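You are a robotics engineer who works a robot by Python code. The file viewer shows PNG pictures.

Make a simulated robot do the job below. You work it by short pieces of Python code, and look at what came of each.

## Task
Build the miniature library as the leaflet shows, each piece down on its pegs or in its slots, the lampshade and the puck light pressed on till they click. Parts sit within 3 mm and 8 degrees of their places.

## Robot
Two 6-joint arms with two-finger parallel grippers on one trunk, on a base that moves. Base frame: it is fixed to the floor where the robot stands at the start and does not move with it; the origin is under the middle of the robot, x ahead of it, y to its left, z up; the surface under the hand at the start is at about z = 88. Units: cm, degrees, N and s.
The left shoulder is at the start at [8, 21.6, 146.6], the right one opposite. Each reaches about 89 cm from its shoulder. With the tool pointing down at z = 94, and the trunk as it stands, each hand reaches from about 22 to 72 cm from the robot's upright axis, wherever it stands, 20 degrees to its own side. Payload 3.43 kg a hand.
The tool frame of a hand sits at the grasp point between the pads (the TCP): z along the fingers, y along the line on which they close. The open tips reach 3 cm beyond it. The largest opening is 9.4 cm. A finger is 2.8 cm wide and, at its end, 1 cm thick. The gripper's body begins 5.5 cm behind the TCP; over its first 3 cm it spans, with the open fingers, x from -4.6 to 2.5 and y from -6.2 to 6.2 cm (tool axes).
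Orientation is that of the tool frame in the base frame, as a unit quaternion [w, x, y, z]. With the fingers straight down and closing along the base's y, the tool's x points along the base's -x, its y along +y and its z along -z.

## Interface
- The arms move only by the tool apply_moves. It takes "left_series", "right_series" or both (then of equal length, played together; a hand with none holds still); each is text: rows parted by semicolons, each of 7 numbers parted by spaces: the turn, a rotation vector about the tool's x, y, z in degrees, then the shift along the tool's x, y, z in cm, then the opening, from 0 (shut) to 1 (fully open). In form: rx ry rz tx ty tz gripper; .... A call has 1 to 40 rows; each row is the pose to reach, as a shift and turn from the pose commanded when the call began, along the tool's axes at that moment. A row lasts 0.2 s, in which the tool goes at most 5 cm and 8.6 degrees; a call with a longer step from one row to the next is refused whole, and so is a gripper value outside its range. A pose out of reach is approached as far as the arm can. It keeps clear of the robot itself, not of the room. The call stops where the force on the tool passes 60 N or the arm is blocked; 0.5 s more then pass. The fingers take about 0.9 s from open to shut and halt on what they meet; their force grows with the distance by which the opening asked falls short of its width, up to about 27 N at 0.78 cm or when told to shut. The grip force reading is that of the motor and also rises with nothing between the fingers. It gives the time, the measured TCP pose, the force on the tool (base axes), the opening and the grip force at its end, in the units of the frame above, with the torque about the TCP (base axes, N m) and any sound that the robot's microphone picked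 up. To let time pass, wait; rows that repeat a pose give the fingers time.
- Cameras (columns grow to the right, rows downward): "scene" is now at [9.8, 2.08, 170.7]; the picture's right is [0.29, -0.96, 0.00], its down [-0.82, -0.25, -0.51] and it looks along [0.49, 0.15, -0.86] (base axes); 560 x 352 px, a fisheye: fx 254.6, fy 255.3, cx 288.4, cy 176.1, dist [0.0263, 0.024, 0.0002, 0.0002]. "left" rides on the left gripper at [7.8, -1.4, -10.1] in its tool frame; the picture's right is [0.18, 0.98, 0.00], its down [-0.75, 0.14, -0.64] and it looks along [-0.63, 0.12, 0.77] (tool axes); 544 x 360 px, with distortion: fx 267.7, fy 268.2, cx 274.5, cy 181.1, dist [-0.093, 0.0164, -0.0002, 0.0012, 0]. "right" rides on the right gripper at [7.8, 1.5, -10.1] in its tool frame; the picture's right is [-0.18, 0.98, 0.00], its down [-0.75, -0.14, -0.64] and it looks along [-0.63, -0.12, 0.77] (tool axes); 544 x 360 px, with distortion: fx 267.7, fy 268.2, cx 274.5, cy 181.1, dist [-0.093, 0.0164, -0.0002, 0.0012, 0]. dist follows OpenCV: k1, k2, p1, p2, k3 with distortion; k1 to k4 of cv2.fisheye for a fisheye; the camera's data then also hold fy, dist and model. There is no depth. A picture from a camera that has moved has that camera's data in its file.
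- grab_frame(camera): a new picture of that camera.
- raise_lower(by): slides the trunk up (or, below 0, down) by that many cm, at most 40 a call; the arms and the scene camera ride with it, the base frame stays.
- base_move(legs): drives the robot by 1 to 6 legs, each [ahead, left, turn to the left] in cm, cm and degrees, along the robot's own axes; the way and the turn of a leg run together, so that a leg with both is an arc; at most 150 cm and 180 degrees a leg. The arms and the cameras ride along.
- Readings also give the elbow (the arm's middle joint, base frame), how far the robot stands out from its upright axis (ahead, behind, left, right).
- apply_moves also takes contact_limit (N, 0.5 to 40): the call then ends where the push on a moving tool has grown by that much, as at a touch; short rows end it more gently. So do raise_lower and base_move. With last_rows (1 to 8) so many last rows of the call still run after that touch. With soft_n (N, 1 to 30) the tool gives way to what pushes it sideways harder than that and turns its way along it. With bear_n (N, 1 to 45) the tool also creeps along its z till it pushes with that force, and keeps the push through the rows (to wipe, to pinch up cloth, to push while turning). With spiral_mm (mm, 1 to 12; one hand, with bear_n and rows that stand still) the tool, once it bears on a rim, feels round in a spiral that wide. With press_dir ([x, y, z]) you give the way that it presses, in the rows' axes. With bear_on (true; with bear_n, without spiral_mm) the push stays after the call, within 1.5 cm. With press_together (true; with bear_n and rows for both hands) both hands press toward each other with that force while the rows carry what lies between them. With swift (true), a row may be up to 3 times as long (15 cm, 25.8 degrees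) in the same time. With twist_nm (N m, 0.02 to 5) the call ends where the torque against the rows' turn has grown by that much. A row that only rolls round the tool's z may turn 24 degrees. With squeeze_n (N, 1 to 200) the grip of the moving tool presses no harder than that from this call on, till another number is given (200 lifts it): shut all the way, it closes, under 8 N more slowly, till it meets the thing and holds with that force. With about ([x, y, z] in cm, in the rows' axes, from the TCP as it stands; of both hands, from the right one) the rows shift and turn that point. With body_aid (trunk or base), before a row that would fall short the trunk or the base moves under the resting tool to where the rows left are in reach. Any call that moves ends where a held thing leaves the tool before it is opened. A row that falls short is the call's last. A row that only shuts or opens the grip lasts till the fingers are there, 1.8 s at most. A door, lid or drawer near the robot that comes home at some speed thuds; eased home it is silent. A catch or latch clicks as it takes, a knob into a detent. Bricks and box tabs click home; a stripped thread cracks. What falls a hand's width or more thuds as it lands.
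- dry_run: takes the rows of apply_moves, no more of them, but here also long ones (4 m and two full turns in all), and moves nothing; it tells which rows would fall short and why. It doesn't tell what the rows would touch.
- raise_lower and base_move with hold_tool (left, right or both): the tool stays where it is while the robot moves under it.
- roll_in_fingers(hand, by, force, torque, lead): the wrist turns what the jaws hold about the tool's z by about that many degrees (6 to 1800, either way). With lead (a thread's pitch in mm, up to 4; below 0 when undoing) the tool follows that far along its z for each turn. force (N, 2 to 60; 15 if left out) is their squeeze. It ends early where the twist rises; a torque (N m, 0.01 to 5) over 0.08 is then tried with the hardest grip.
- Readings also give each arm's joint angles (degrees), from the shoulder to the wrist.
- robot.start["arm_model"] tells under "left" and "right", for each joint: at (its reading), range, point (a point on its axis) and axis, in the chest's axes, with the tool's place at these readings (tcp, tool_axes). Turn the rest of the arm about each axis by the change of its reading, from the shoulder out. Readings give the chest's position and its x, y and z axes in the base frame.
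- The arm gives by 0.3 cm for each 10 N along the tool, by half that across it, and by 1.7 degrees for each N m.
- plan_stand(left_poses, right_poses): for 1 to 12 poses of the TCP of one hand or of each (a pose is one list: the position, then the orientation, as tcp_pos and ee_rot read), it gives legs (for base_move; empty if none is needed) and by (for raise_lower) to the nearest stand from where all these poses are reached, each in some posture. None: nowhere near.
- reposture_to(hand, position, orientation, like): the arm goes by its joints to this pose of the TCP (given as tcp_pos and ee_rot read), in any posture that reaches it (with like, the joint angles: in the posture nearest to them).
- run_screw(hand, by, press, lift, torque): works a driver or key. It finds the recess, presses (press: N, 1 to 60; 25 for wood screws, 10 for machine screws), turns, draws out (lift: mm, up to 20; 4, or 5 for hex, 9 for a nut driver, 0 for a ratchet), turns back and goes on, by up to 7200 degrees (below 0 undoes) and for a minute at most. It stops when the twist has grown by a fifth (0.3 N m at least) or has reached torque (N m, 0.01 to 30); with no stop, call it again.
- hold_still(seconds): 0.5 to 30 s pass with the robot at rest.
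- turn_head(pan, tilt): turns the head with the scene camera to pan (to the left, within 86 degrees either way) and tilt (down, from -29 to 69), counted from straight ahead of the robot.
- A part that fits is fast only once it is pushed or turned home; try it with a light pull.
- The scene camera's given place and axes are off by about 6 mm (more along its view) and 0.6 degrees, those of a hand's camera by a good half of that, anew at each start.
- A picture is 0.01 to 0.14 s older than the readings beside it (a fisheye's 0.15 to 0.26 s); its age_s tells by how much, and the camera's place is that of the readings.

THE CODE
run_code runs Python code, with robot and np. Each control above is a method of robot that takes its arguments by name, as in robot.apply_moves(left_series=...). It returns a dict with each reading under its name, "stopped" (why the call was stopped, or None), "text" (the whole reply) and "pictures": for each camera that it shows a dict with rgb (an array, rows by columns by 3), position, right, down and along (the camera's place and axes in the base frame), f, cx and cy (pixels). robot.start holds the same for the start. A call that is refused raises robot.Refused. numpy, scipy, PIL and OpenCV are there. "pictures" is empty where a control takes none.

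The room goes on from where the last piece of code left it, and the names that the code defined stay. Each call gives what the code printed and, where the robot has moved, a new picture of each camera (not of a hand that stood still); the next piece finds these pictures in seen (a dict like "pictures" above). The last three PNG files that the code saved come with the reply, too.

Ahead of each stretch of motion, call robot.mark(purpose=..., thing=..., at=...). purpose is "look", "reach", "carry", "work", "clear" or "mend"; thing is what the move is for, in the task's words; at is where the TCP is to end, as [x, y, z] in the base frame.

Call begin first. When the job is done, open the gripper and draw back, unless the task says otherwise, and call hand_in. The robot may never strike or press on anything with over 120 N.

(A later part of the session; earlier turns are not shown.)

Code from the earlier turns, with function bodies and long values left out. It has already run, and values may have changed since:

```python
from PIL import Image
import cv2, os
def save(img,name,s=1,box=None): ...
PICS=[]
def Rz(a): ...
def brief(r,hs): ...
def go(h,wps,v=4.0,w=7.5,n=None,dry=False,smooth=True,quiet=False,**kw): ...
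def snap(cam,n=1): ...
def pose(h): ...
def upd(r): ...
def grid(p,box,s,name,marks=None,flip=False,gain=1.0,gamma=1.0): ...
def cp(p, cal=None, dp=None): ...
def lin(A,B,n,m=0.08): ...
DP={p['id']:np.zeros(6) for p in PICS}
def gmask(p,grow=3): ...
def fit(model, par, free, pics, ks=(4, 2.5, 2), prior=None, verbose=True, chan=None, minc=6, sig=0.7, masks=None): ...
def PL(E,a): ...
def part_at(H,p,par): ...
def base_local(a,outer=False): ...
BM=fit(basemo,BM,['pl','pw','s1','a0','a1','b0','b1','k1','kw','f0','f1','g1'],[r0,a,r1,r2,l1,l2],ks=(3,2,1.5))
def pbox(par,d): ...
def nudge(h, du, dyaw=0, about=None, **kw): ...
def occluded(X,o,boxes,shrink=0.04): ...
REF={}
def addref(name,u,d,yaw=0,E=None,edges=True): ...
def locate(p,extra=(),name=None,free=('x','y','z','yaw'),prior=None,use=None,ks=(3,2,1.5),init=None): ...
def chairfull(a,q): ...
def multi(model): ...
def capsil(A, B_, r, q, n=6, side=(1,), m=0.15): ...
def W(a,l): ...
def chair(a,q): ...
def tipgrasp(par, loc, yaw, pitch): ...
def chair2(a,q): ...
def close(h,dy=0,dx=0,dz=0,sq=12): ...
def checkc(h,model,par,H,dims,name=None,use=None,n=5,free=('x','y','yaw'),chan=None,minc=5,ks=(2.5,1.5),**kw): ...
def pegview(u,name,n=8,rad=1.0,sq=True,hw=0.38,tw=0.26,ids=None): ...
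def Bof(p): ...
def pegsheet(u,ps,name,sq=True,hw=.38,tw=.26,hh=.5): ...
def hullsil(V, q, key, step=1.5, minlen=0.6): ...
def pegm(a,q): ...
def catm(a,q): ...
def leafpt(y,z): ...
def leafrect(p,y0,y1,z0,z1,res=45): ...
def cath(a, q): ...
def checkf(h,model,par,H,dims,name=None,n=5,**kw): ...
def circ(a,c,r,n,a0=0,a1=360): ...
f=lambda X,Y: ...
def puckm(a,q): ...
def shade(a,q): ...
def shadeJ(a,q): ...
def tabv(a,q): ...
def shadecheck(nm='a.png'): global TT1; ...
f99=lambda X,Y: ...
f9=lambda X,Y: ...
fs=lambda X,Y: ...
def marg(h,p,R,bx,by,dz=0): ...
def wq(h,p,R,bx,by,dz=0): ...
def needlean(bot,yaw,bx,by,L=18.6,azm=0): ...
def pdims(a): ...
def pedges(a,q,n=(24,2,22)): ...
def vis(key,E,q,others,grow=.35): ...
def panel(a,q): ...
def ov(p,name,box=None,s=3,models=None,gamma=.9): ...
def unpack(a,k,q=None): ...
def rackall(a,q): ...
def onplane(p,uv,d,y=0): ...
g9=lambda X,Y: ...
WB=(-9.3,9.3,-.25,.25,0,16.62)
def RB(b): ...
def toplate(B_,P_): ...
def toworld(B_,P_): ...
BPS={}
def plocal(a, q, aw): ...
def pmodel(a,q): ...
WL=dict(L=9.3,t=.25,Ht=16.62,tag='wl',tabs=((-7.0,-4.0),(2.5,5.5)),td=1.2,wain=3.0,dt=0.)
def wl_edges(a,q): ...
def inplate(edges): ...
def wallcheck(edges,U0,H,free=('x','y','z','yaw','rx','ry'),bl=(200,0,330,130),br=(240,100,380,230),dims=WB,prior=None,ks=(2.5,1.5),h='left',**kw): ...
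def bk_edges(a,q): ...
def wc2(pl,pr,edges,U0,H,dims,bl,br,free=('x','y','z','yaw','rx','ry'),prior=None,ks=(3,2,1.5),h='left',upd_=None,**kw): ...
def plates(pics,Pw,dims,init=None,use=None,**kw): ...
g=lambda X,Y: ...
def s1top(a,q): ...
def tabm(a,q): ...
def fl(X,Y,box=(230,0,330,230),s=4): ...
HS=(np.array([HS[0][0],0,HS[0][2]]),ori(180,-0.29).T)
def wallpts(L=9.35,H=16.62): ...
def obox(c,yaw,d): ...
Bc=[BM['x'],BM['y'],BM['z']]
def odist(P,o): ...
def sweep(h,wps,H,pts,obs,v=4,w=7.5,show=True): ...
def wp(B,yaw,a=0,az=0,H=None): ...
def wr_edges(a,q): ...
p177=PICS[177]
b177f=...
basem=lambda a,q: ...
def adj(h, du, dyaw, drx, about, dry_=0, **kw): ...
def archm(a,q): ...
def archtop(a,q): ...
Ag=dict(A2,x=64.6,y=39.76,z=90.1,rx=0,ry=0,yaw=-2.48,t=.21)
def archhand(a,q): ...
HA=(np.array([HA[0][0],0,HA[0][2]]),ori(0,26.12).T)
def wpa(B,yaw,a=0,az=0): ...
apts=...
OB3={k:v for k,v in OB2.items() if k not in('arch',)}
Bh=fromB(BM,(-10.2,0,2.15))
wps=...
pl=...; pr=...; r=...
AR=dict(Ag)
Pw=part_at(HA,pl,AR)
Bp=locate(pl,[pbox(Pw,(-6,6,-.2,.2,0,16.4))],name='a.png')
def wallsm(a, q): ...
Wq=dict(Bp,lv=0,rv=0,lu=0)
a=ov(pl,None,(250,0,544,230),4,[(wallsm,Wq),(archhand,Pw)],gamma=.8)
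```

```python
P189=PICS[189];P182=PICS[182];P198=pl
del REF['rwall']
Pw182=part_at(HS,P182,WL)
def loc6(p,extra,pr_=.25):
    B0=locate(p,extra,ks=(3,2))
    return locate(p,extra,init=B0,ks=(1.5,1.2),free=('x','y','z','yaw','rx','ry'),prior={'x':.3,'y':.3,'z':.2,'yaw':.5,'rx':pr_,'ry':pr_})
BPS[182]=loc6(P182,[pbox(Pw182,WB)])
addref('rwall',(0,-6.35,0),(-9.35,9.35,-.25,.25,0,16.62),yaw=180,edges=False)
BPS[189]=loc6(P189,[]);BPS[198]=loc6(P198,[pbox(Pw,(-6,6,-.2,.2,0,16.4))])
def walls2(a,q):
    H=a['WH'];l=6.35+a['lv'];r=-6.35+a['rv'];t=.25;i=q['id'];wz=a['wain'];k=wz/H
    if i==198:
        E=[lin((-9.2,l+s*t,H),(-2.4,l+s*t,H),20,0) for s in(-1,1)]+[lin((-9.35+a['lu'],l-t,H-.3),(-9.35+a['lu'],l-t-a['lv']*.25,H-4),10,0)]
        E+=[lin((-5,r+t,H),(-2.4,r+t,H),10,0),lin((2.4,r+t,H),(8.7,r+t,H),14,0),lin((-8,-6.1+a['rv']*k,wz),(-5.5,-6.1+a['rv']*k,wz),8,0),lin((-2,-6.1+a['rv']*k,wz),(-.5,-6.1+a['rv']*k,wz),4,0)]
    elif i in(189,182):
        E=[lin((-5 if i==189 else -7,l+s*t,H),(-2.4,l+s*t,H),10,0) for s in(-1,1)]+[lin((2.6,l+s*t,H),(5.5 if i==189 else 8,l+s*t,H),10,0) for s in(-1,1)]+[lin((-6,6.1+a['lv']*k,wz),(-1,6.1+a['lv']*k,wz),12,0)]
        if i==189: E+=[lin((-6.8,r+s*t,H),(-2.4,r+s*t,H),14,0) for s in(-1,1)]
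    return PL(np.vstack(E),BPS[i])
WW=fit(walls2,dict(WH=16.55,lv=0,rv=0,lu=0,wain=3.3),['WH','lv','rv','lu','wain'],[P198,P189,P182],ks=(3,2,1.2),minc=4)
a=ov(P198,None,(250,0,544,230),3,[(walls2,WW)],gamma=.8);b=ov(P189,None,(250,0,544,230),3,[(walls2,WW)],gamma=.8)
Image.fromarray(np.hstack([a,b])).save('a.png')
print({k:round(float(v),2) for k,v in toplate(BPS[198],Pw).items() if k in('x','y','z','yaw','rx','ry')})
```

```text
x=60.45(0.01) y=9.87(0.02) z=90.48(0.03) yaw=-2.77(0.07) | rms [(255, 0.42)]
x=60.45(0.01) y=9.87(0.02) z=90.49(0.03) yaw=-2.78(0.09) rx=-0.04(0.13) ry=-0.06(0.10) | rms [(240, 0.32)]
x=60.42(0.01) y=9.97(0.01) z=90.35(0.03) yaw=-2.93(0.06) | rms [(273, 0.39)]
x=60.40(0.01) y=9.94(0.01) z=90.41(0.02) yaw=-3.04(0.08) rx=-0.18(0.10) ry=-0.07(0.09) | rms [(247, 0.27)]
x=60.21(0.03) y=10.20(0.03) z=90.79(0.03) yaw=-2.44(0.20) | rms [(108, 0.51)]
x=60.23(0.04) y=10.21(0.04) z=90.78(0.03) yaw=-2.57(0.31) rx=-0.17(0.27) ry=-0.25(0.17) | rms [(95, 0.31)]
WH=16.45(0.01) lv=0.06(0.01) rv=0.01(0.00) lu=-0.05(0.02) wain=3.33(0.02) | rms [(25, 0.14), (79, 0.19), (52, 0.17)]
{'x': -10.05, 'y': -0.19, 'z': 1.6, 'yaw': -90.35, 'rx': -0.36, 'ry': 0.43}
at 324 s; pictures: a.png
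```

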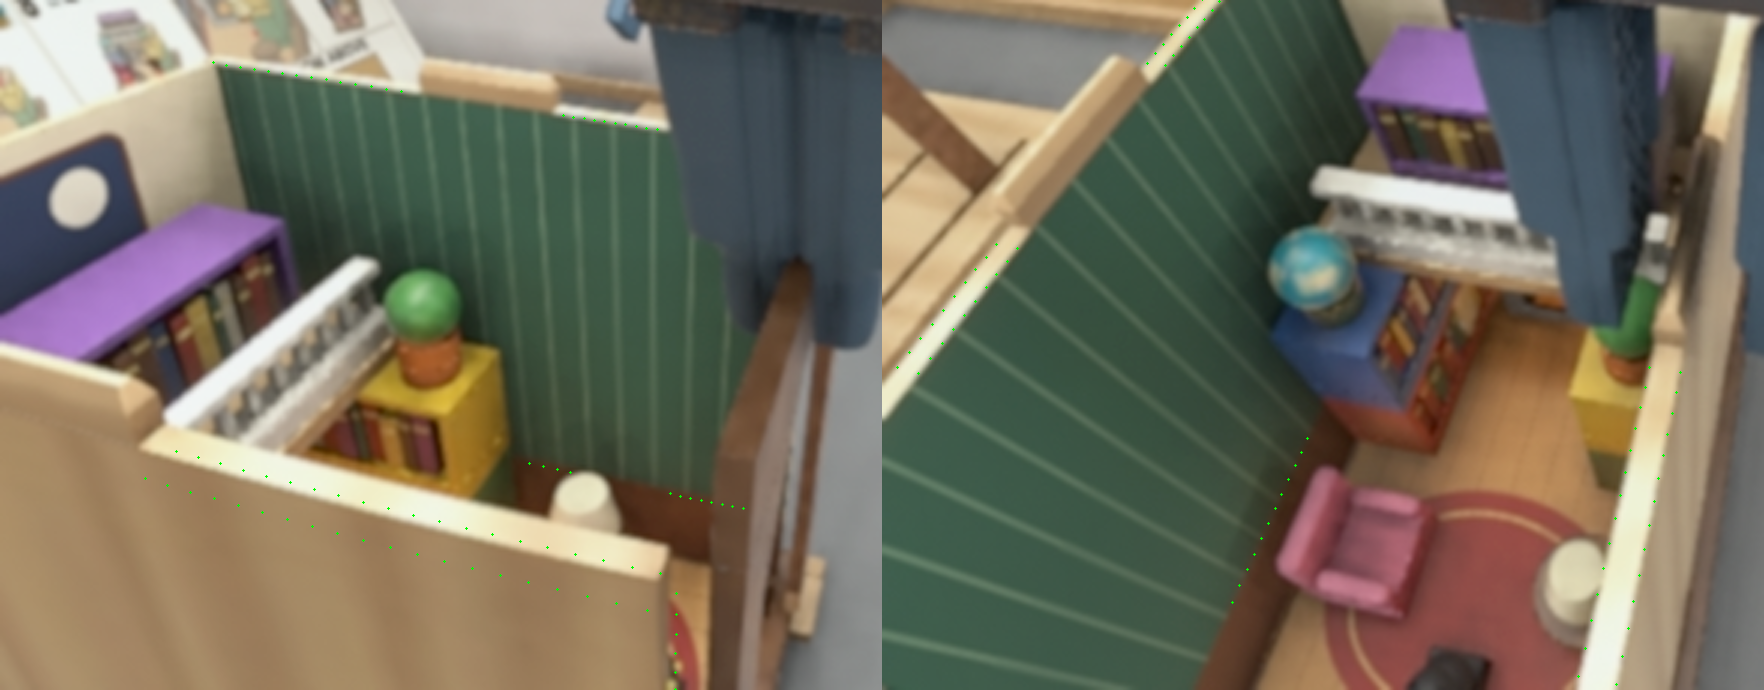

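```python
P199=pr
def rside(a,q):
    H=a['WH'];v=-6.6
    E=[lin((-8,v,H),(-2.4,v,H),16,0),lin((2.4,v,H),(9,v,H),16,0),lin((9.35+a['du'],v,.5),(9.35+a['du'],v,6),12,0),lin((9.35+a['du'],v,9),(9.35+a['du'],v,H-.5),12,0),lin((-9,v,0),(9,v,0),30,0),
       lin((10.12,-7.3,-.1),(10.12,-7.3,-1.2),5,0),lin((-10.12,-7.3,-.1),(-10.12,-7.3,-1.2),5,0),lin((-7,-7.3,a['pb']),(6.5,-7.3,a['pb']),24,0),
       lin((a['t0'],v,H+.1),(a['t0'],v,H+.45),3,0),lin((a['t1'],v,H+.1),(a['t1'],v,H+.45),3,0)]
    return PL(np.vstack(E),a)
Rr=fit(rside,dict(b177f,WH=16.5,du=0,pb=-1.83,t0=-2,t1=2),['x','z','WH','du','pb','t0','t1'],[P199],ks=(3,2,1.2),minc=4,masks=[gmask(P199,0)],prior={'x':.05,'z':.05})
ov(P199,'a.png',(200,50,380,240),6,[(rside,Rr)])
```

```text
x=60.33(0.03) z=91.06(0.02) WH=16.31(0.03) du=0.04(0.03) pb=-2.11(0.02) t0=-1.88(0.06) t1=2.06(0.06) | rms [(115, 0.21)]
at 324 s; pictures: a.png
```

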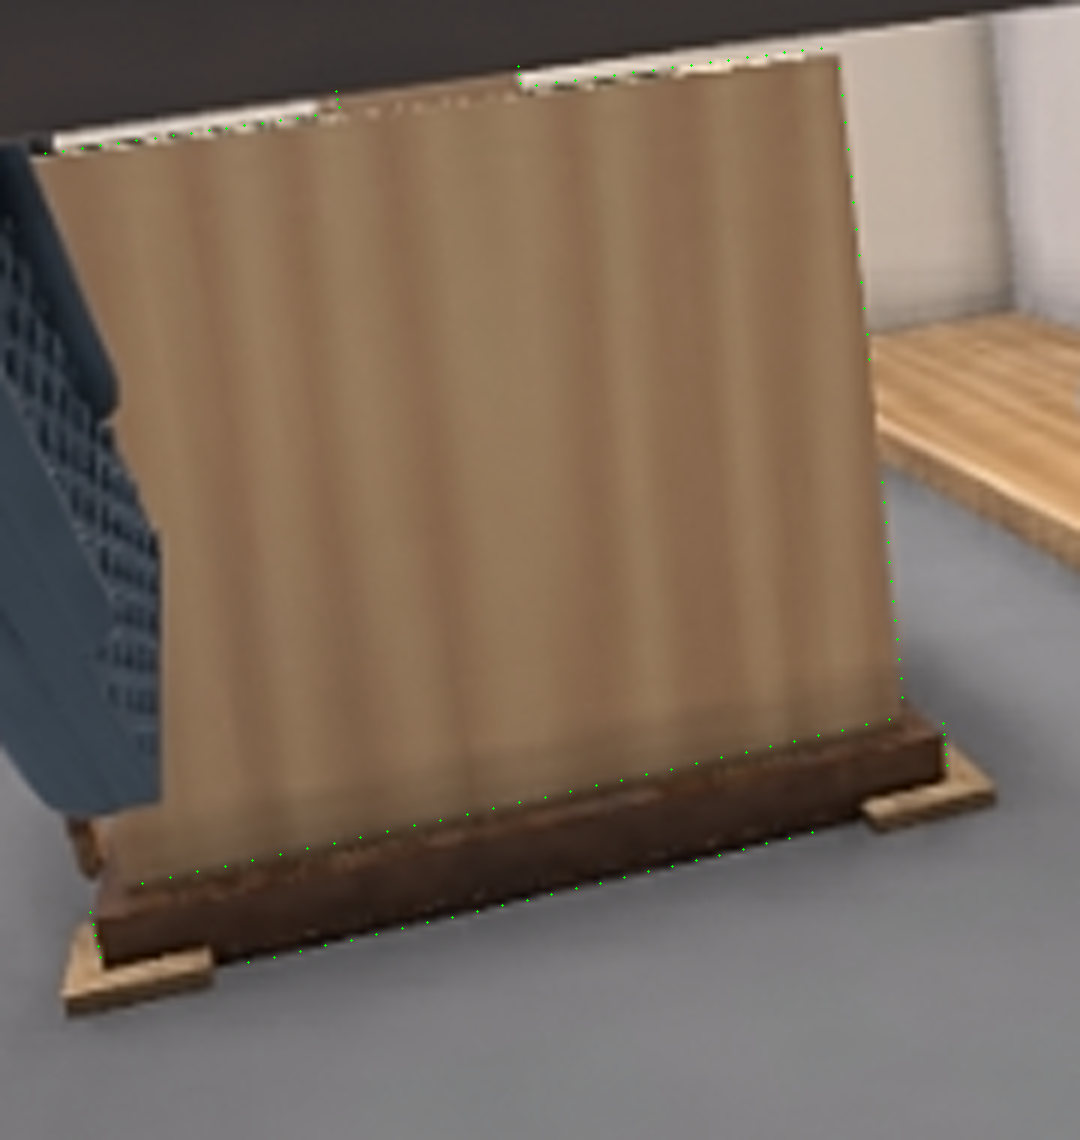

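```python
def reg(p,ref,box):
    g=lambda x:cv2.cvtColor(x['rgb'][box[1]:box[3],box[0]:box[2]],cv2.COLOR_RGB2GRAY).astype(np.float32)
    M=np.eye(2,3,dtype=np.float32);cc,M=cv2.findTransformECC(g(ref),g(p),M,cv2.MOTION_TRANSLATION,(3,100,1e-6),None,1);return M[:,2],cc
for b in((205,88,250,112),(340,60,375,82),(40,80,150,160),(100,210,400,300)): print(reg(P199,p177,b))
print(P199['position'],p177['position'],P199['along'],p177['along'])
def like(p,ref,d=(0,0)):
    q=dict(p)
    for k in('position','right','down','along','tcp','R'): q[k]=ref[k]
    q['cx']=p['cx']+d[0];q['cy']=p['cy']+d[1];return q
d=(reg(P199,p177,(205,88,250,112))[0]+reg(P199,p177,(340,60,375,82))[0])/2
Q199=like(P199,p177,d)
def rside(a,q):
    H=a['WH'];v=-6.6
    E=[lin((-8,v,H),(-2.4,v,H),16,0),lin((2.4,v,H),(9,v,H),16,0),lin((9.35+a['du'],v,.5),(9.35+a['du'],v,6),12,0),lin((9.35+a['du'],v,9),(9.35+a['du'],v,H-.5),12,0),
       lin((-7,-7.3,a['pb']),(6.5,-7.3,a['pb']),24,0),lin((a['t0'],v,H+.1),(a['t0'],v,H+.45),3,0),lin((a['t1'],v,H+.1),(a['t1'],v,H+.45),3,0)]
    return PL(np.vstack(E),a)
Rr=fit(rside,dict(b177f,WH=16.5,du=0,pb=-1.83,t0=-2.1,t1=2),['WH','du','pb','t0','t1'],[Q199],ks=(2,1.2),minc=4,masks=[gmask(P199,0)])
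a=ov(Q199,None,(200,170,380,240),6,[(rside,Rr)])
def archside(a,q):
    L,t=a['L'],a['t']
    return PL(np.vstack([lin((L,s*t,0),(L,s*t,1.2),3,0) for s in(-1,1)]+[lin((L,-t,0),(L,t,0),3,0),lin((4.44,-t,0),(L,-t,0),4,0),lin((4.8,0,-1.3),(5.5,0,-1.3),3,0),lin((5.72,-t,-.2),(5.72,-t,-1),3,0)]),a)
Ua=toplate(BPS[198],Pw)
b=ov(Q199,None,(340,60,380,110),14,[(archside,toworld(b177f,Ua))],gamma=.7);c=grid(Q199,(340,60,380,110),14,None,flip=True,gamma=.7)
Image.fromarray(a).save('a.png');Image.fromarray(np.hstack([b,c])).save('b.png')
```

```text
(array([0.28, 0.14], dtype=float32), 0.9872417210937601)
(array([0.21, 0.14], dtype=float32), 0.9787526066771286)
(array([0.2 , 0.24], dtype=float32), 0.9890020682799138)
(array([-0.11,  0.01], dtype=float32), 0.9375698433711347)
[ 54.87 -31.03 107.68] [ 55.12 -30.94 107.57] [ 0.25  0.95 -0.18] [ 0.25  0.95 -0.18]
WH=16.60(0.02) du=0.03(0.02) pb=-1.77(0.02) t0=-2.35(0.04) t1=2.07(0.05) | rms [(76, 0.19)]
at 324 s; pictures: a.png, b.png
```

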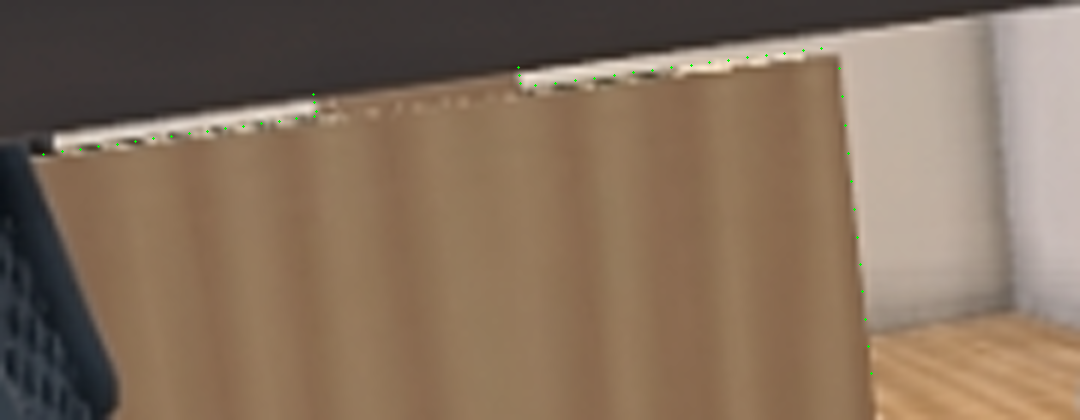

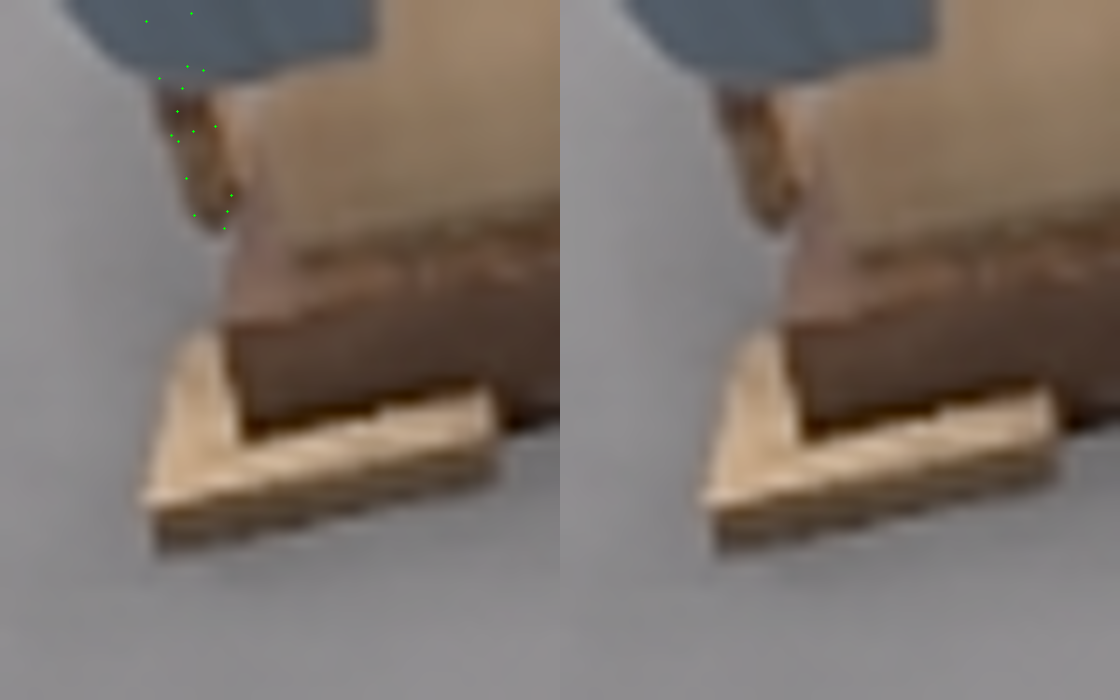

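```python
def refE(p,B0,extra=()):
    q=cp(p,dp=DP.get(p.get('id')));o=(q['position']-[B0['x'],B0['y'],B0['z']])@Rz(B0['yaw']);Es=[]
    ex=[((c-[B0['x'],B0['y'],B0['z']])@Rz(B0['yaw']),yaw-B0['yaw'],d,-0.2) for c,yaw,d in extra]
    for nm,E in [('base',base_local(BM,True))]+[(k,v[0]) for k,v in REF.items()]:
        if not len(E): continue
        bx=[(*v[1],0.04 if (k==nm or nm!='base') else -0.15) for k,v in REF.items()]+ex
        Es.append(E[~occluded(E[:,:3],o,bx)])
    return np.vstack(Es)
def wE(a):
    H=a['WH'];l=6.35+a['lv'];r=-6.35+a['rv'];t=.25;wz=3.33;k=wz/H
    E=[lin((-9.2,l+s*t,H),(-2.4,l+s*t,H),20,0) for s in(-1,1)]+[lin((-9.35+a['lu'],l-t,H-.3),(-9.35+a['lu'],l-t-a['lv']*.25,H-4),10,0)]
    E+=[lin((-5,r+t,H),(-2.4,r+t,H),10,0),lin((2.4,r+t,H),(8.7,r+t,H),14,0),lin((-8,-6.1+a['rv']*k,wz),(-5.5,-6.1+a['rv']*k,wz),8,0),lin((-2,-6.1+a['rv']*k,wz),(-.5,-6.1+a['rv']*k,wz),4,0)]
    E+=[lin((8.9,-6.1,12),(8.9,r+t,H-.3),10,0)]
    return np.vstack(E)
def locfront(p,Pw,B0=None,show=True):
    ex=[pbox(Pw,(-6,6,-.2,.2,0,16.4))]
    B0=dict(B0 or locate(p,ex,ks=(3,2)),WH=16.5,lv=0,rv=0,lu=0)
    EE=refE(p,B0,ex);m=lambda a,q:PL(np.vstack([EE,wE(a)]),a)
    B1=fit(m,B0,['x','y','z','yaw'],[p],ks=(6,3,2),prior={'x':.3,'y':.3,'z':.3,'yaw':.5},minc=4)
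    B1=fit(m,B1,['x','y','z','yaw','rx','ry','lv','rv','lu'],[p],ks=(1.5,1.2),prior={'x':.3,'y':.3,'z':.3,'yaw':.5,'rx':.25,'ry':.25,'lv':.04,'rv':.04,'lu':.04},minc=4)
    if show: ov(p,'a.png',(250,0,544,230),4,[(m,B1),(archhand,Pw)],gamma=.8)
    U=toplate(B1,Pw);print('arch',{k:round(float(U[k]),2) for k in('x','y','z','yaw','rx','ry')});return B1,U
B198,Ua=locfront(P198,Pw)
print(pose('left')[0]);print('top corners',W(Ua,(-5.98,0,16.44)),W(Ua,(5.98,0,16.44)),'feet',W(Ua,(-5.1,0,-1.3)),W(Ua,(5.1,0,-1.3)))
```

```text
x=60.21(0.03) y=10.20(0.03) z=90.79(0.03) yaw=-2.44(0.20) | rms [(108, 0.51)]
x=60.32(0.01) y=9.87(0.01) z=90.62(0.02) yaw=-2.60(0.04) | rms [(192, 0.31)]
x=60.33(0.02) y=9.91(0.03) z=90.66(0.02) yaw=-2.65(0.11) rx=0.28(0.17) ry=-0.16(0.09) lv=0.07(0.07) rv=0.15(0.04) lu=0.01(0.03) | rms [(173, 0.2)]
arch {'x': -10.17, 'y': 0.1, 'z': 1.7, 'yaw': -90.26, 'rx': -0.27, 'ry': -0.02}
[ 50.26  11.55 109.89]
top corners [-10.06   6.09  18.14] [-10.12  -5.87  18.14] feet [-10.15   5.2    0.4 ] [-10.2  -5.    0.4]
at 324 s; pictures: a.png
```

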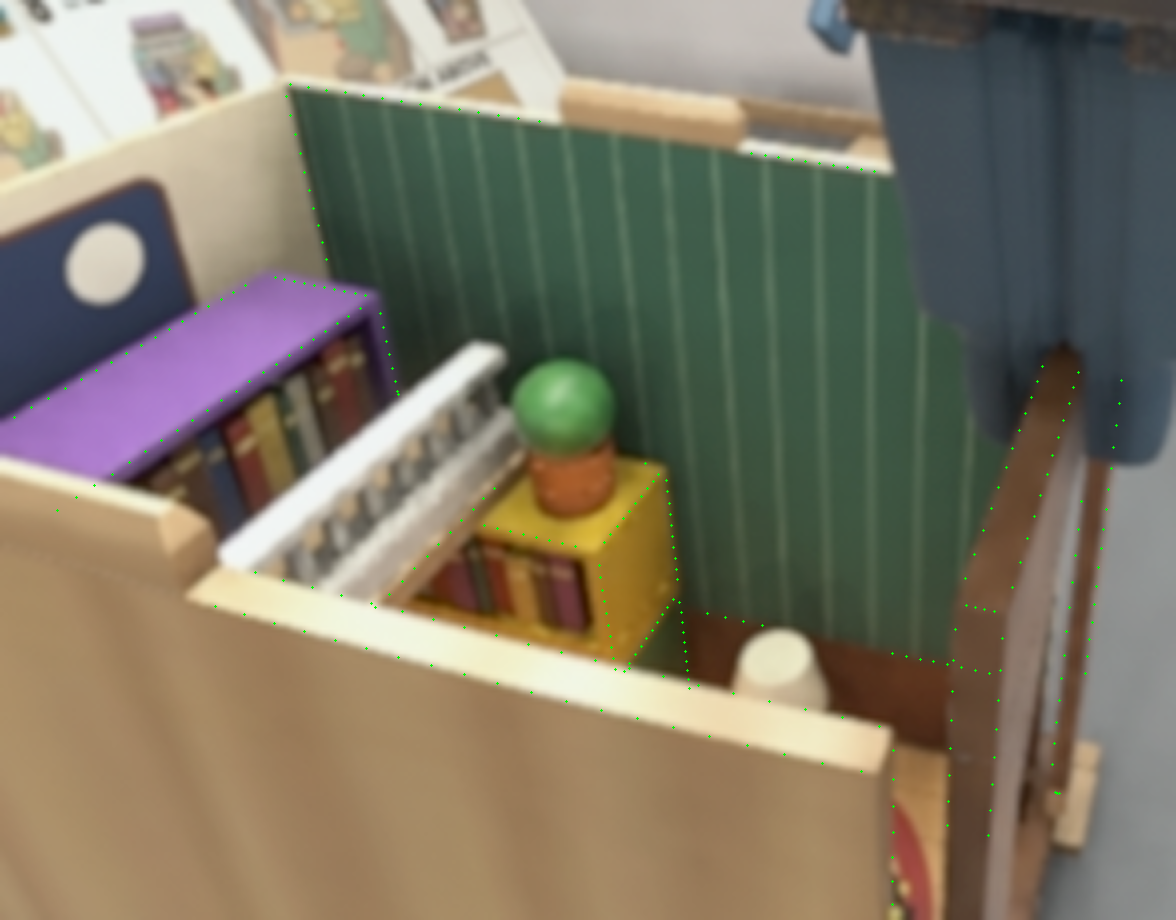

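```python
P192=PICS[192];P200=PICS[200]
def scE(a,q):
    H=16.5
    E=[lin((-9.3,s*6.6,H),(9.3,s*6.6,H),16,0) for s in(-1,1)]+[lin((-9.3,s*6.1,H),(8.5,s*6.1,H),16,0) for s in(-1,1)]+[lin((-9.35,6.6,2),(-9.35,6.6,H-.5),14,0),lin((-10.12,-4.5,-1.8),(-10.12,4.5,-1.8),12,0),lin((-8.65,-5.5,0),(-8.65,5.5,0),14,0),lin((9.35,-6,H),(9.35,6,H),14,0),lin((-9,-7.3,0),(6,-7.3,0),14,0)]
    E.append(base_local(BM,True)[0:0])
    return PL(np.vstack(E),a)
Bs=locate(P192,ks=(2,1.2),free=('x','y','yaw'))
bs=(290,120,375,225)
d=reg(P200,P192,(345,95,460,215));print(d)
Q200=like(P200,P192,d[0])
def arfront(a,q):
    L,t,H,li=5.98,.2,16.44,4.44
    E=[lin((-li,-t,1),(-li,-t,11),14,0),lin((li,t,1),(li,t,11),14,0),lin((2.5,t,H),(5.5,t,H),5,0)]
    return PL(np.vstack(E),toworld(Bs,a))
Us=fit(arfront,Ua,['y'],[Q200],ks=(1.5,1.2),minc=4,prior={'y':1})
a=ov(P192,None,bs,9,[(scE,Bs),(basem,Bs)]);b=ov(Q200,None,bs,9,[(arfront,Us)])
Image.fromarray(np.hstack([a,b])).save('a.png');print((cp(P200)['position']-Bc)@Rz(-2.7))
```

```text
Traceback (most recent call last):
  File "code218", line 7, in <module>
    Bs=locate(P192,ks=(2,1.2),free=('x','y','yaw'))
  File "code60", line 30, in locate
    EE=np.vstack(Es);model=lambda a,q:PL(EE,a);m=gmask(p)
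                                                 ~~~~~^^^
  File "code25", line 3, in gmask
    tp=cp(tool_pic(p));w=p['w']/2;m=np.zeros((360,544),np.uint8)
          ~~~~~~~~^^^
  File "code16", line 3, in tool_pic
    t,Rm=MOUNT[p['cam']];q=dict(p);q['position']=t;q['right'],q['down'],q['along']=Rm.T;return q
         ~~~~~^^^^^^^^^^
KeyError: 'scene'
at 324 s; pictures: none, as the robot has not moved
```

```python
E192=refE(P192,BM);msc=lambda a,q:np.vstack([scE(a,q),PL(E192,a)])
Bs=fit(msc,dict(BM),['x','y','yaw'],[P192],ks=(2,1.2,1.0),prior={'x':.5,'y':.5,'yaw':.5})
bs=(290,120,375,225)
d=reg(P200,P192,(345,95,460,215));print(d)
Q200=like(P200,P192,d[0])
def arfront(a,q):
    L,t,H,li=5.98,.2,16.44,4.44
    E=[lin((-li,-t,1),(-li,-t,11),14,0),lin((li,t,1),(li,t,11),14,0),lin((2.5,t,H),(5.5,t,H),5,0)]
    return PL(np.vstack(E),toworld(Bs,a))
Us=fit(arfront,Ua,['y'],[Q200],ks=(1.5,1.2),minc=4,prior={'y':1})
a=ov(P192,None,bs,9,[(msc,Bs)]);b=ov(Q200,None,bs,9,[(arfront,Us)])
Image.fromarray(np.hstack([a,b])).save('a.png');print((cp(P200)['position']-Bc)@Rz(-2.7))
```

```text
x=60.10(0.02) y=10.28(0.01) yaw=-2.58(0.13) | rms [(617, 0.43)]
(array([-0.09, -0.04], dtype=float32), 0.9964564144534849)
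Traceback (most recent call last):
  File "code219", line 5, in <module>
    Q200=like(P200,P192,d[0])
  File "code216", line 8, in like
    for k in('position','right','down','along','tcp','R'): q[k]=ref[k]
                                                                ~~~^^^
KeyError: 'tcp'
at 324 s; pictures: none, as the robot has not moved
```

```python
def like(p,ref,d=(0,0)):
    q=dict(p)
    for k in('position','right','down','along','tcp','R'):
        if k in ref: q[k]=ref[k]
    q['cx']=p['cx']+d[0];q['cy']=p['cy']+d[1];return q
Q200=like(P200,P192,d[0])
def arfront(a,q):
    L,t,H,li=5.98,.2,16.44,a['li']
    E=[lin((-li,-t,1),(-li,-t,11),14,0),lin((li,t,1),(li,t,11),14,0),lin((2.5,t,H),(5.5,t,H),5,0)]
    return PL(np.vstack(E),toworld(Bs,a))
Us=fit(arfront,dict(Ua,li=4.44),['y','li'],[Q200],ks=(1.5,1.2),minc=4,prior={'y':1})
a=ov(P192,None,bs,9,[(msc,Bs)]);b=ov(Q200,None,bs,9,[(arfront,Us)])
Image.fromarray(np.hstack([a,b])).save('a.png');print((cp(P200)['position']-Bc)@Rz(-2.7))
```

```text
y=-0.03(0.04) li=4.39(0.04) | rms [(31, 0.15)]
[-49.39  -4.25  84.33]
at 324 s; pictures: a.png
```

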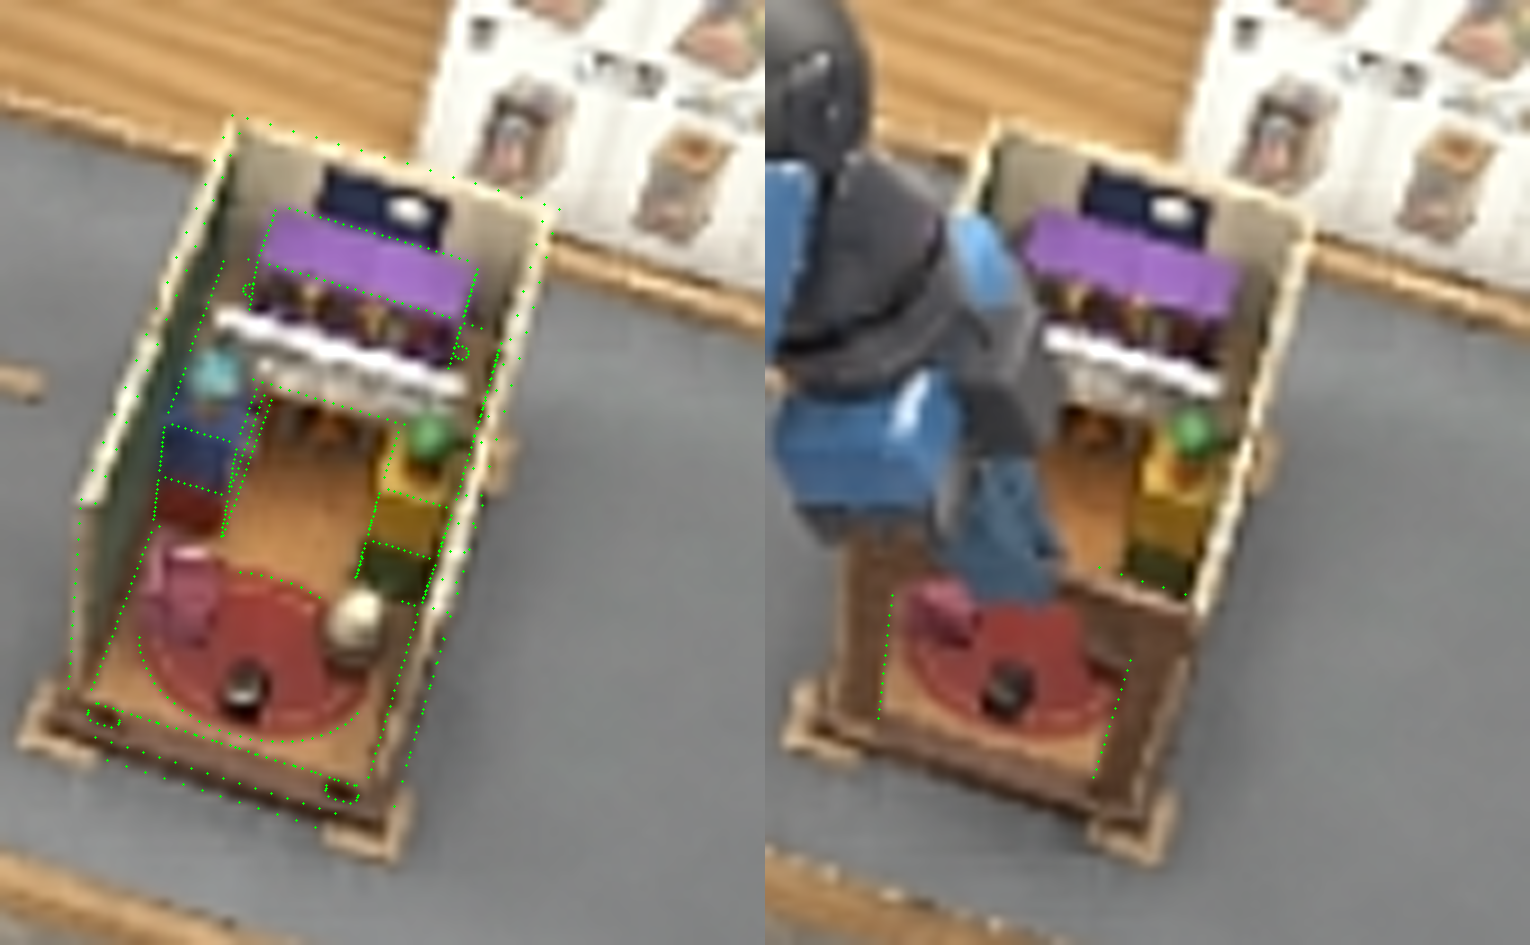

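```python
p,R=pose('left');bot=p+R@HA[0]
robot.mark(purpose='carry',thing='front arch',at=list(p+Rz(BM['yaw'])@[1.0,0,-1.7]))
r=adj('left',(0.99,-0.04,0.05),0.25,0,bot,dry_=-0.2,contact_limit=2.5,v=0.5)
pl=snap('left',8);pr=snap('right',8);ps=snap('scene',8);print(pl['id'],pr['id'],ps['id'])
Pw=part_at(HA,pl,AR);B1,Ua=locfront(pl,Pw,B0=B198)
d=(reg(pr,p177,(205,88,250,112))[0]+reg(pr,p177,(340,60,375,82))[0])/2;Qr=like(pr,p177,d)
b=ov(Qr,None,(340,60,380,110),14,[(archside,toworld(b177f,Ua))],gamma=.7);c=grid(Qr,(340,60,380,110),14,None,flip=True,gamma=.7)
Qs=like(ps,P192,reg(ps,P192,(345,95,460,215))[0]);Us=fit(arfront,dict(Ua,li=4.44),['y','li'],[Qs],ks=(1.5,1.2),minc=4,prior={'y':1})
Image.fromarray(np.hstack([b,c,ov(Qs,None,(290,150,350,220),10,[(arfront,Us)])])).save('b.png')
```

```text
left p [ 50.94  11.47 110.07] yaw/roll/pitch [-92.7   -0.1   26.06] F [-2.1, -0.5, -0.3] T [0.01, 0.24, -0.08] w 0.4 gf 27.0
  t 324.9 stopped: None ["left joints allow a turn about the tool's z of: [100.0, -240.0]"]
201 202 203
x=60.29(0.01) y=9.90(0.01) z=90.65(0.02) yaw=-2.79(0.05) | rms [(210, 0.5)]
x=60.28(0.02) y=9.83(0.03) z=90.67(0.02) yaw=-2.51(0.13) rx=0.63(0.16) ry=-0.20(0.12) lv=0.24(0.06) rv=0.20(0.04) lu=0.05(0.05) | rms [(200, 0.39)]
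arch {'x': -9.44, 'y': 0.11, 'z': 1.88, 'yaw': -90.19, 'rx': -0.3, 'ry': -0.57}
y=-0.04(0.05) li=4.39(0.05) | rms [(27, 0.28)]
at 325 s; pictures: scene, left, a.png, b.png
```

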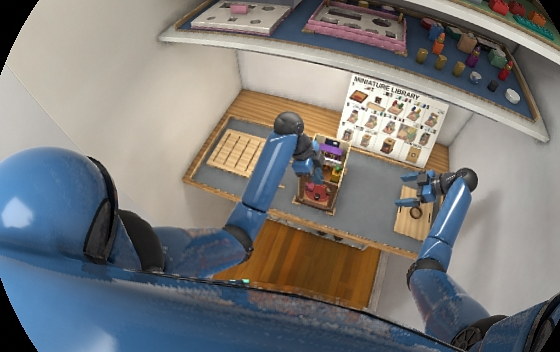

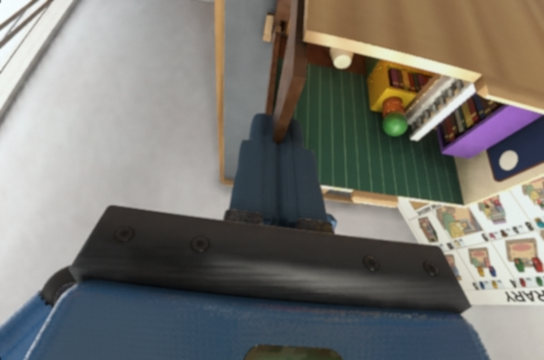

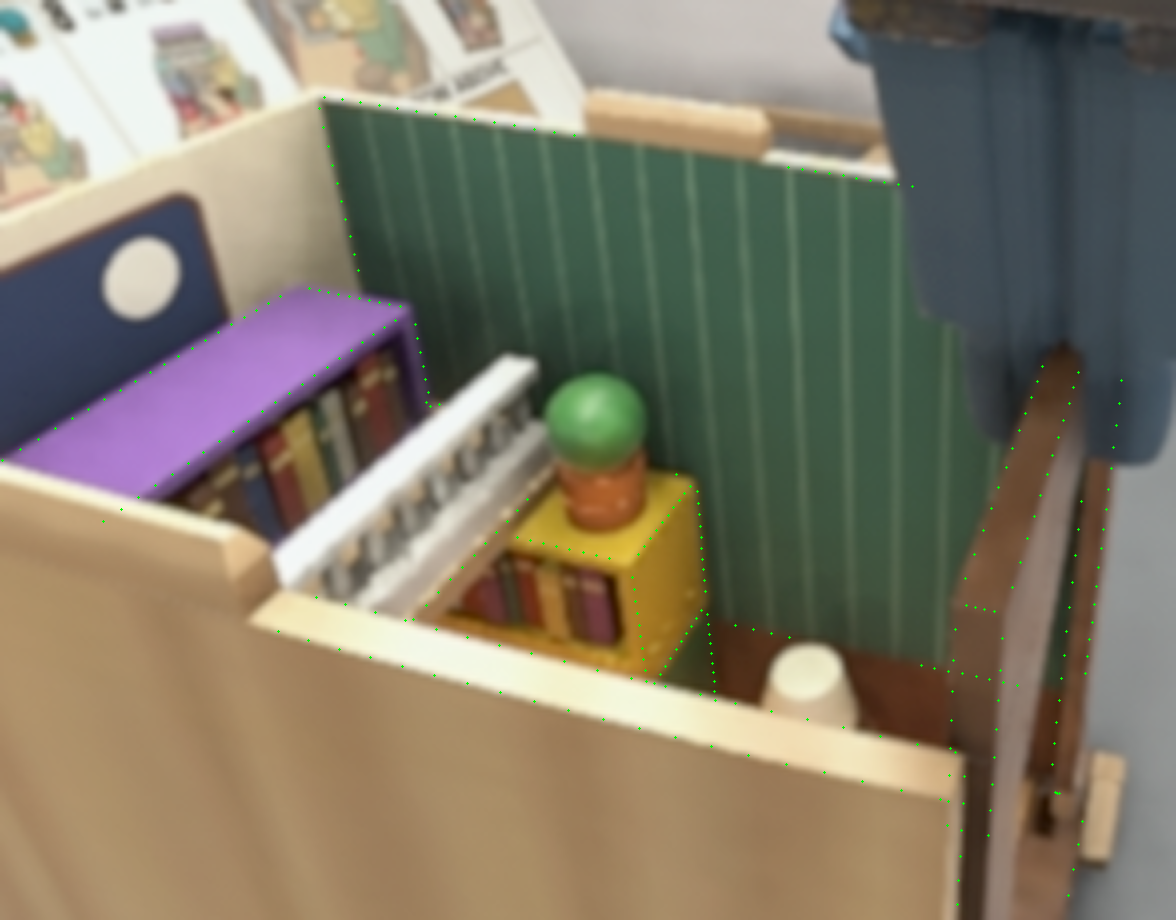

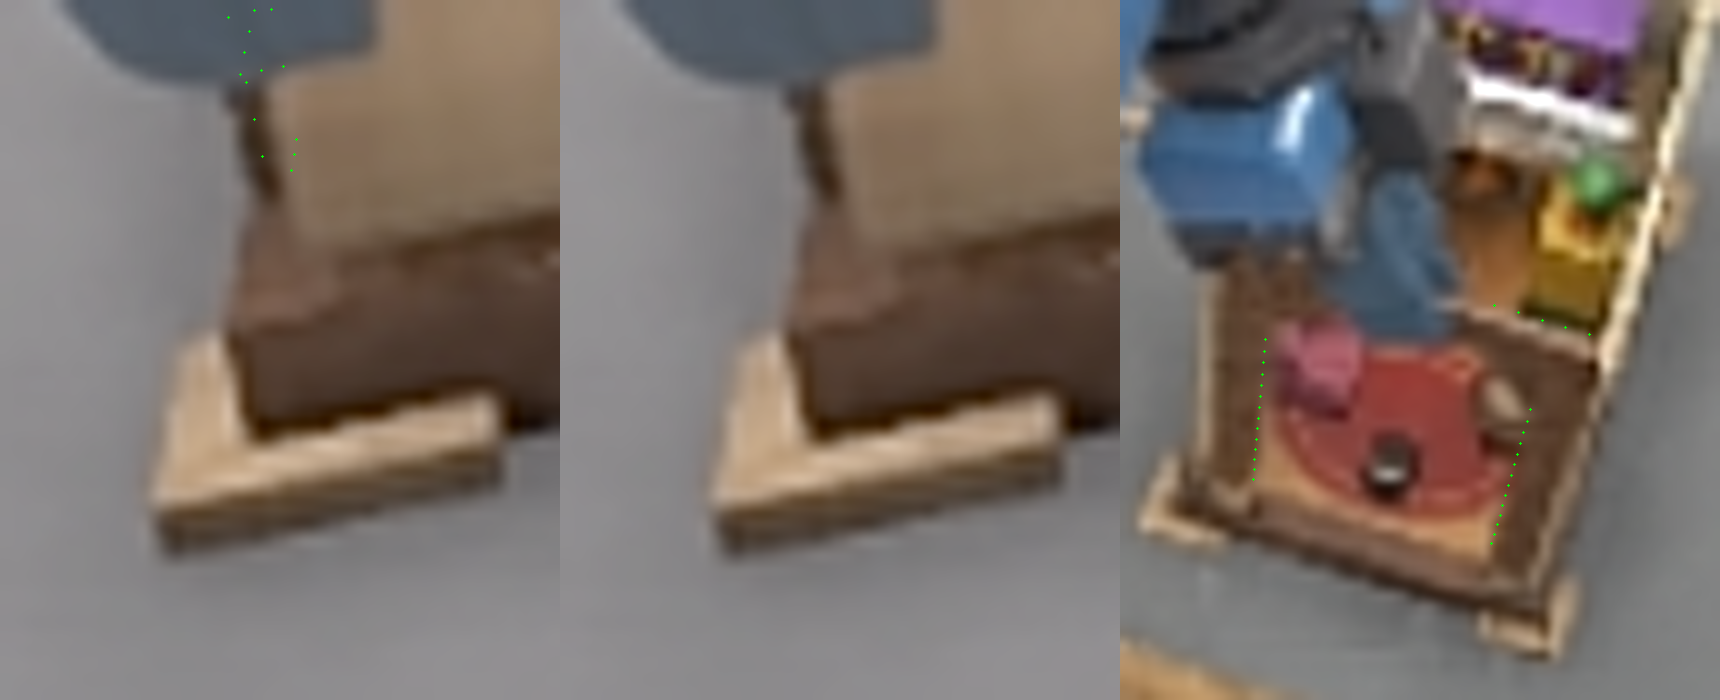

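```python
r=nudge('left',(0,0.12,0),v=0.3)
def archcheck(B0):
    pl=snap('left',8);pr=snap('right',8);ps=snap('scene',8);print(pl['id'],pr['id'],ps['id'])
    Pw=part_at(HA,pl,AR);B1,Ua=locfront(pl,Pw,B0=B0)
    d=(reg(pr,p177,(205,88,250,112))[0]+reg(pr,p177,(340,60,375,82))[0])/2;Qr=like(pr,p177,d)
    b=ov(Qr,None,(340,60,380,110),14,[(archside,toworld(b177f,Ua))],gamma=.7);c=grid(pl,(265,0,305,50),14,None,flip=True,gamma=.7)
    Qs=like(ps,P192,reg(ps,P192,(345,95,460,215))[0]);Us=fit(arfront,dict(Ua,li=4.44),['y','li'],[Qs],ks=(1.5,1.2),minc=4,prior={'y':1})
    Image.fromarray(np.hstack([b,c,ov(Qs,None,(290,150,350,220),10,[(arfront,Us)])])).save('b.png');return pl,pr,B1,Ua
pl,pr,B1,Ua=archcheck(B198)
```

```text
left p [ 51.06  11.66 109.89] yaw/roll/pitch [-93.04  -0.14  26.07] F [-2.0, -1.0, -0.4] T [-0.09, 0.28, -0.15] w 0.4 gf 27.0
  t 325.4 stopped: None ["left joints allow a turn about the tool's z of: [100.0, -240.0]"]
204 205 206
x=60.33(0.01) y=9.97(0.01) z=90.40(0.02) yaw=-2.60(0.05) | rms [(195, 0.5)]
x=60.27(0.02) y=9.99(0.03) z=90.46(0.02) yaw=-2.68(0.10) rx=0.25(0.11) ry=-0.02(0.11) lv=0.01(0.04) rv=0.15(0.04) lu=0.02(0.04) | rms [(176, 0.28)]
arch {'x': -9.33, 'y': 0.11, 'z': 1.88, 'yaw': -90.36, 'rx': -0.16, 'ry': -0.2}
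y=-0.05(0.05) li=4.44(0.05) | rms [(28, 0.42)]
at 325 s; pictures: scene, a.png, b.png
```

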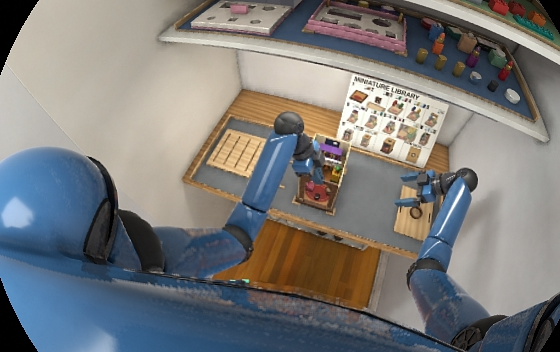

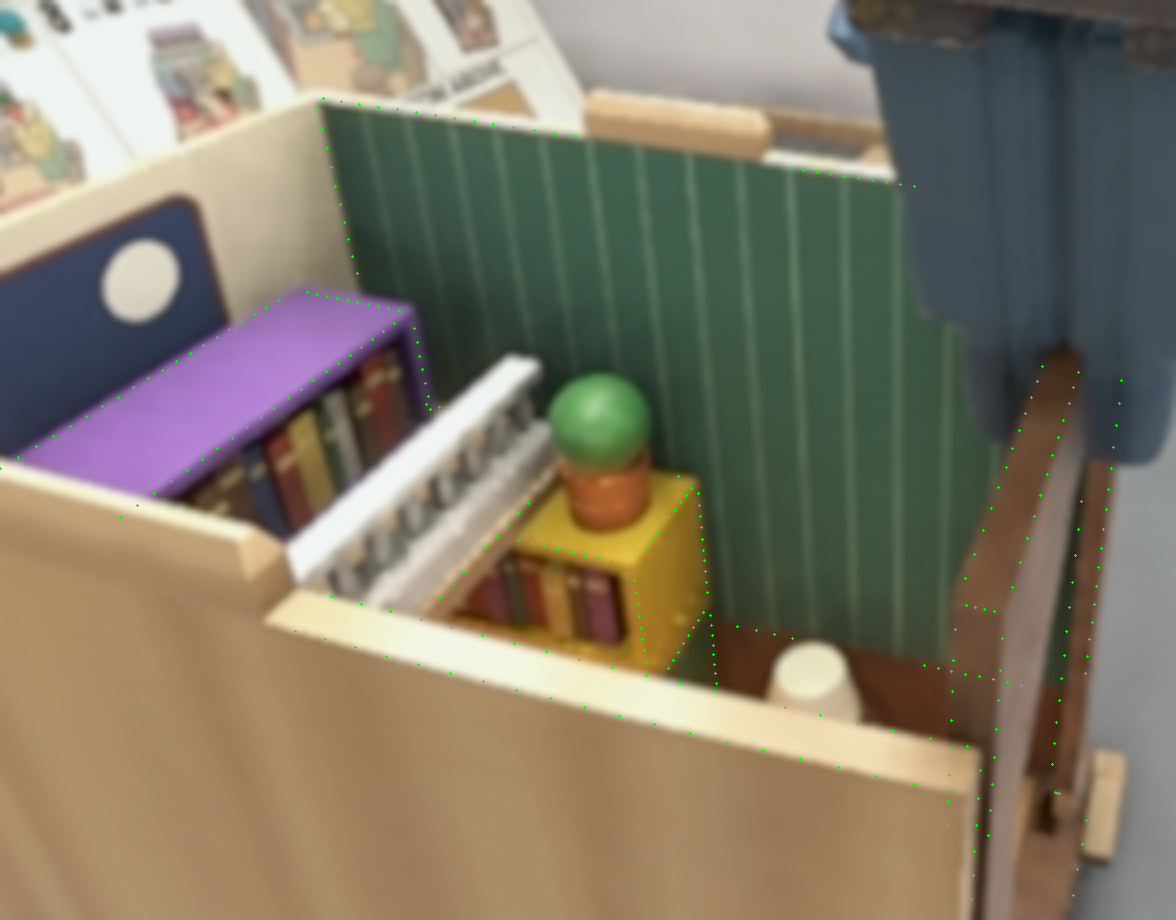

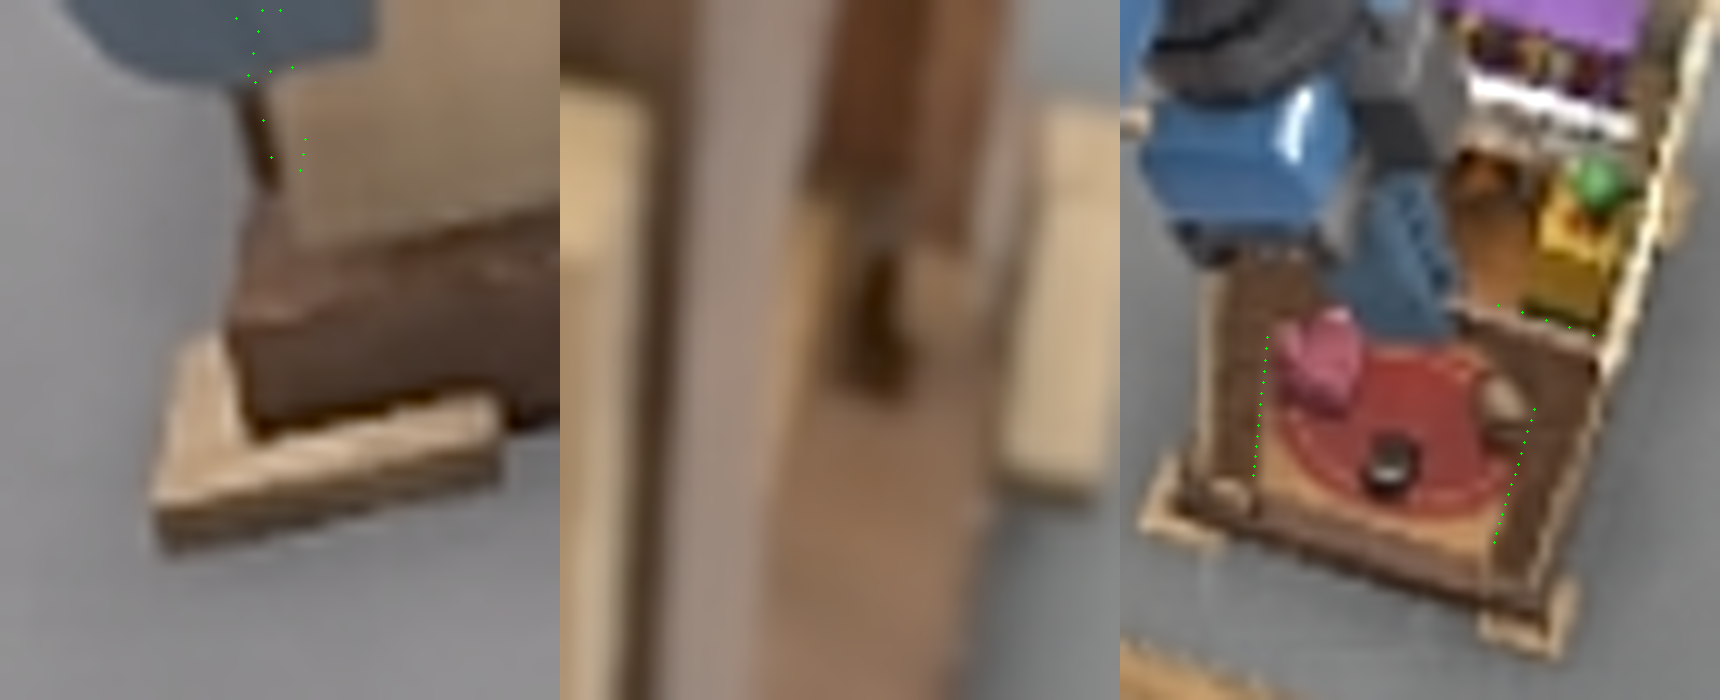

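```python
p,R=pose('left');ledge=p+R@HA[0]+Rz(BM['yaw'])@[0,6,0]
robot.mark(purpose='mend',thing='front arch',at=list(p))
r=adj('left',(0,0.04,0),-2.6,0,ledge,v=0.3,w=1.0)
pl,pr,B1,Ua=archcheck(B1)
r=upd(robot.hold_still(seconds=0.5));brief(r,['left'])
```

```text
left p [ 50.8   11.68 110.05] yaw/roll/pitch [-95.23   0.34  25.92] F [-0.1, 0.0, -0.6] T [-0.02, 0.01, -0.03] w 0.4 gf 27.3
  t 326.5 stopped: None ["left joints allow a turn about the tool's z of: [90.0, -240.0]"]
207 208 209
x=60.30(0.01) y=9.97(0.01) z=90.47(0.01) yaw=-2.92(0.06) | rms [(192, 0.52)]
x=60.25(0.02) y=9.93(0.03) z=90.52(0.02) yaw=-2.82(0.14) rx=0.14(0.15) ry=-0.01(0.11) lv=0.05(0.07) rv=0.15(0.04) lu=0.07(0.05) | rms [(168, 0.25)]
arch {'x': -9.46, 'y': 0.19, 'z': 1.98, 'yaw': -92.41, 'rx': 0.33, 'ry': 0.06}
y=0.19(0.04) li=4.37(0.04) | rms [(27, 0.22)]
left p [ 50.84  11.67 110.01] yaw/roll/pitch [-95.23   0.35  25.95] F [-0.2, -0.2, 0.5] T [0.0, 0.04, 0.03] w 0.4 gf 27.0
  t 327.0 stopped: None []
at 327 s; pictures: scene, a.png, b.png
```

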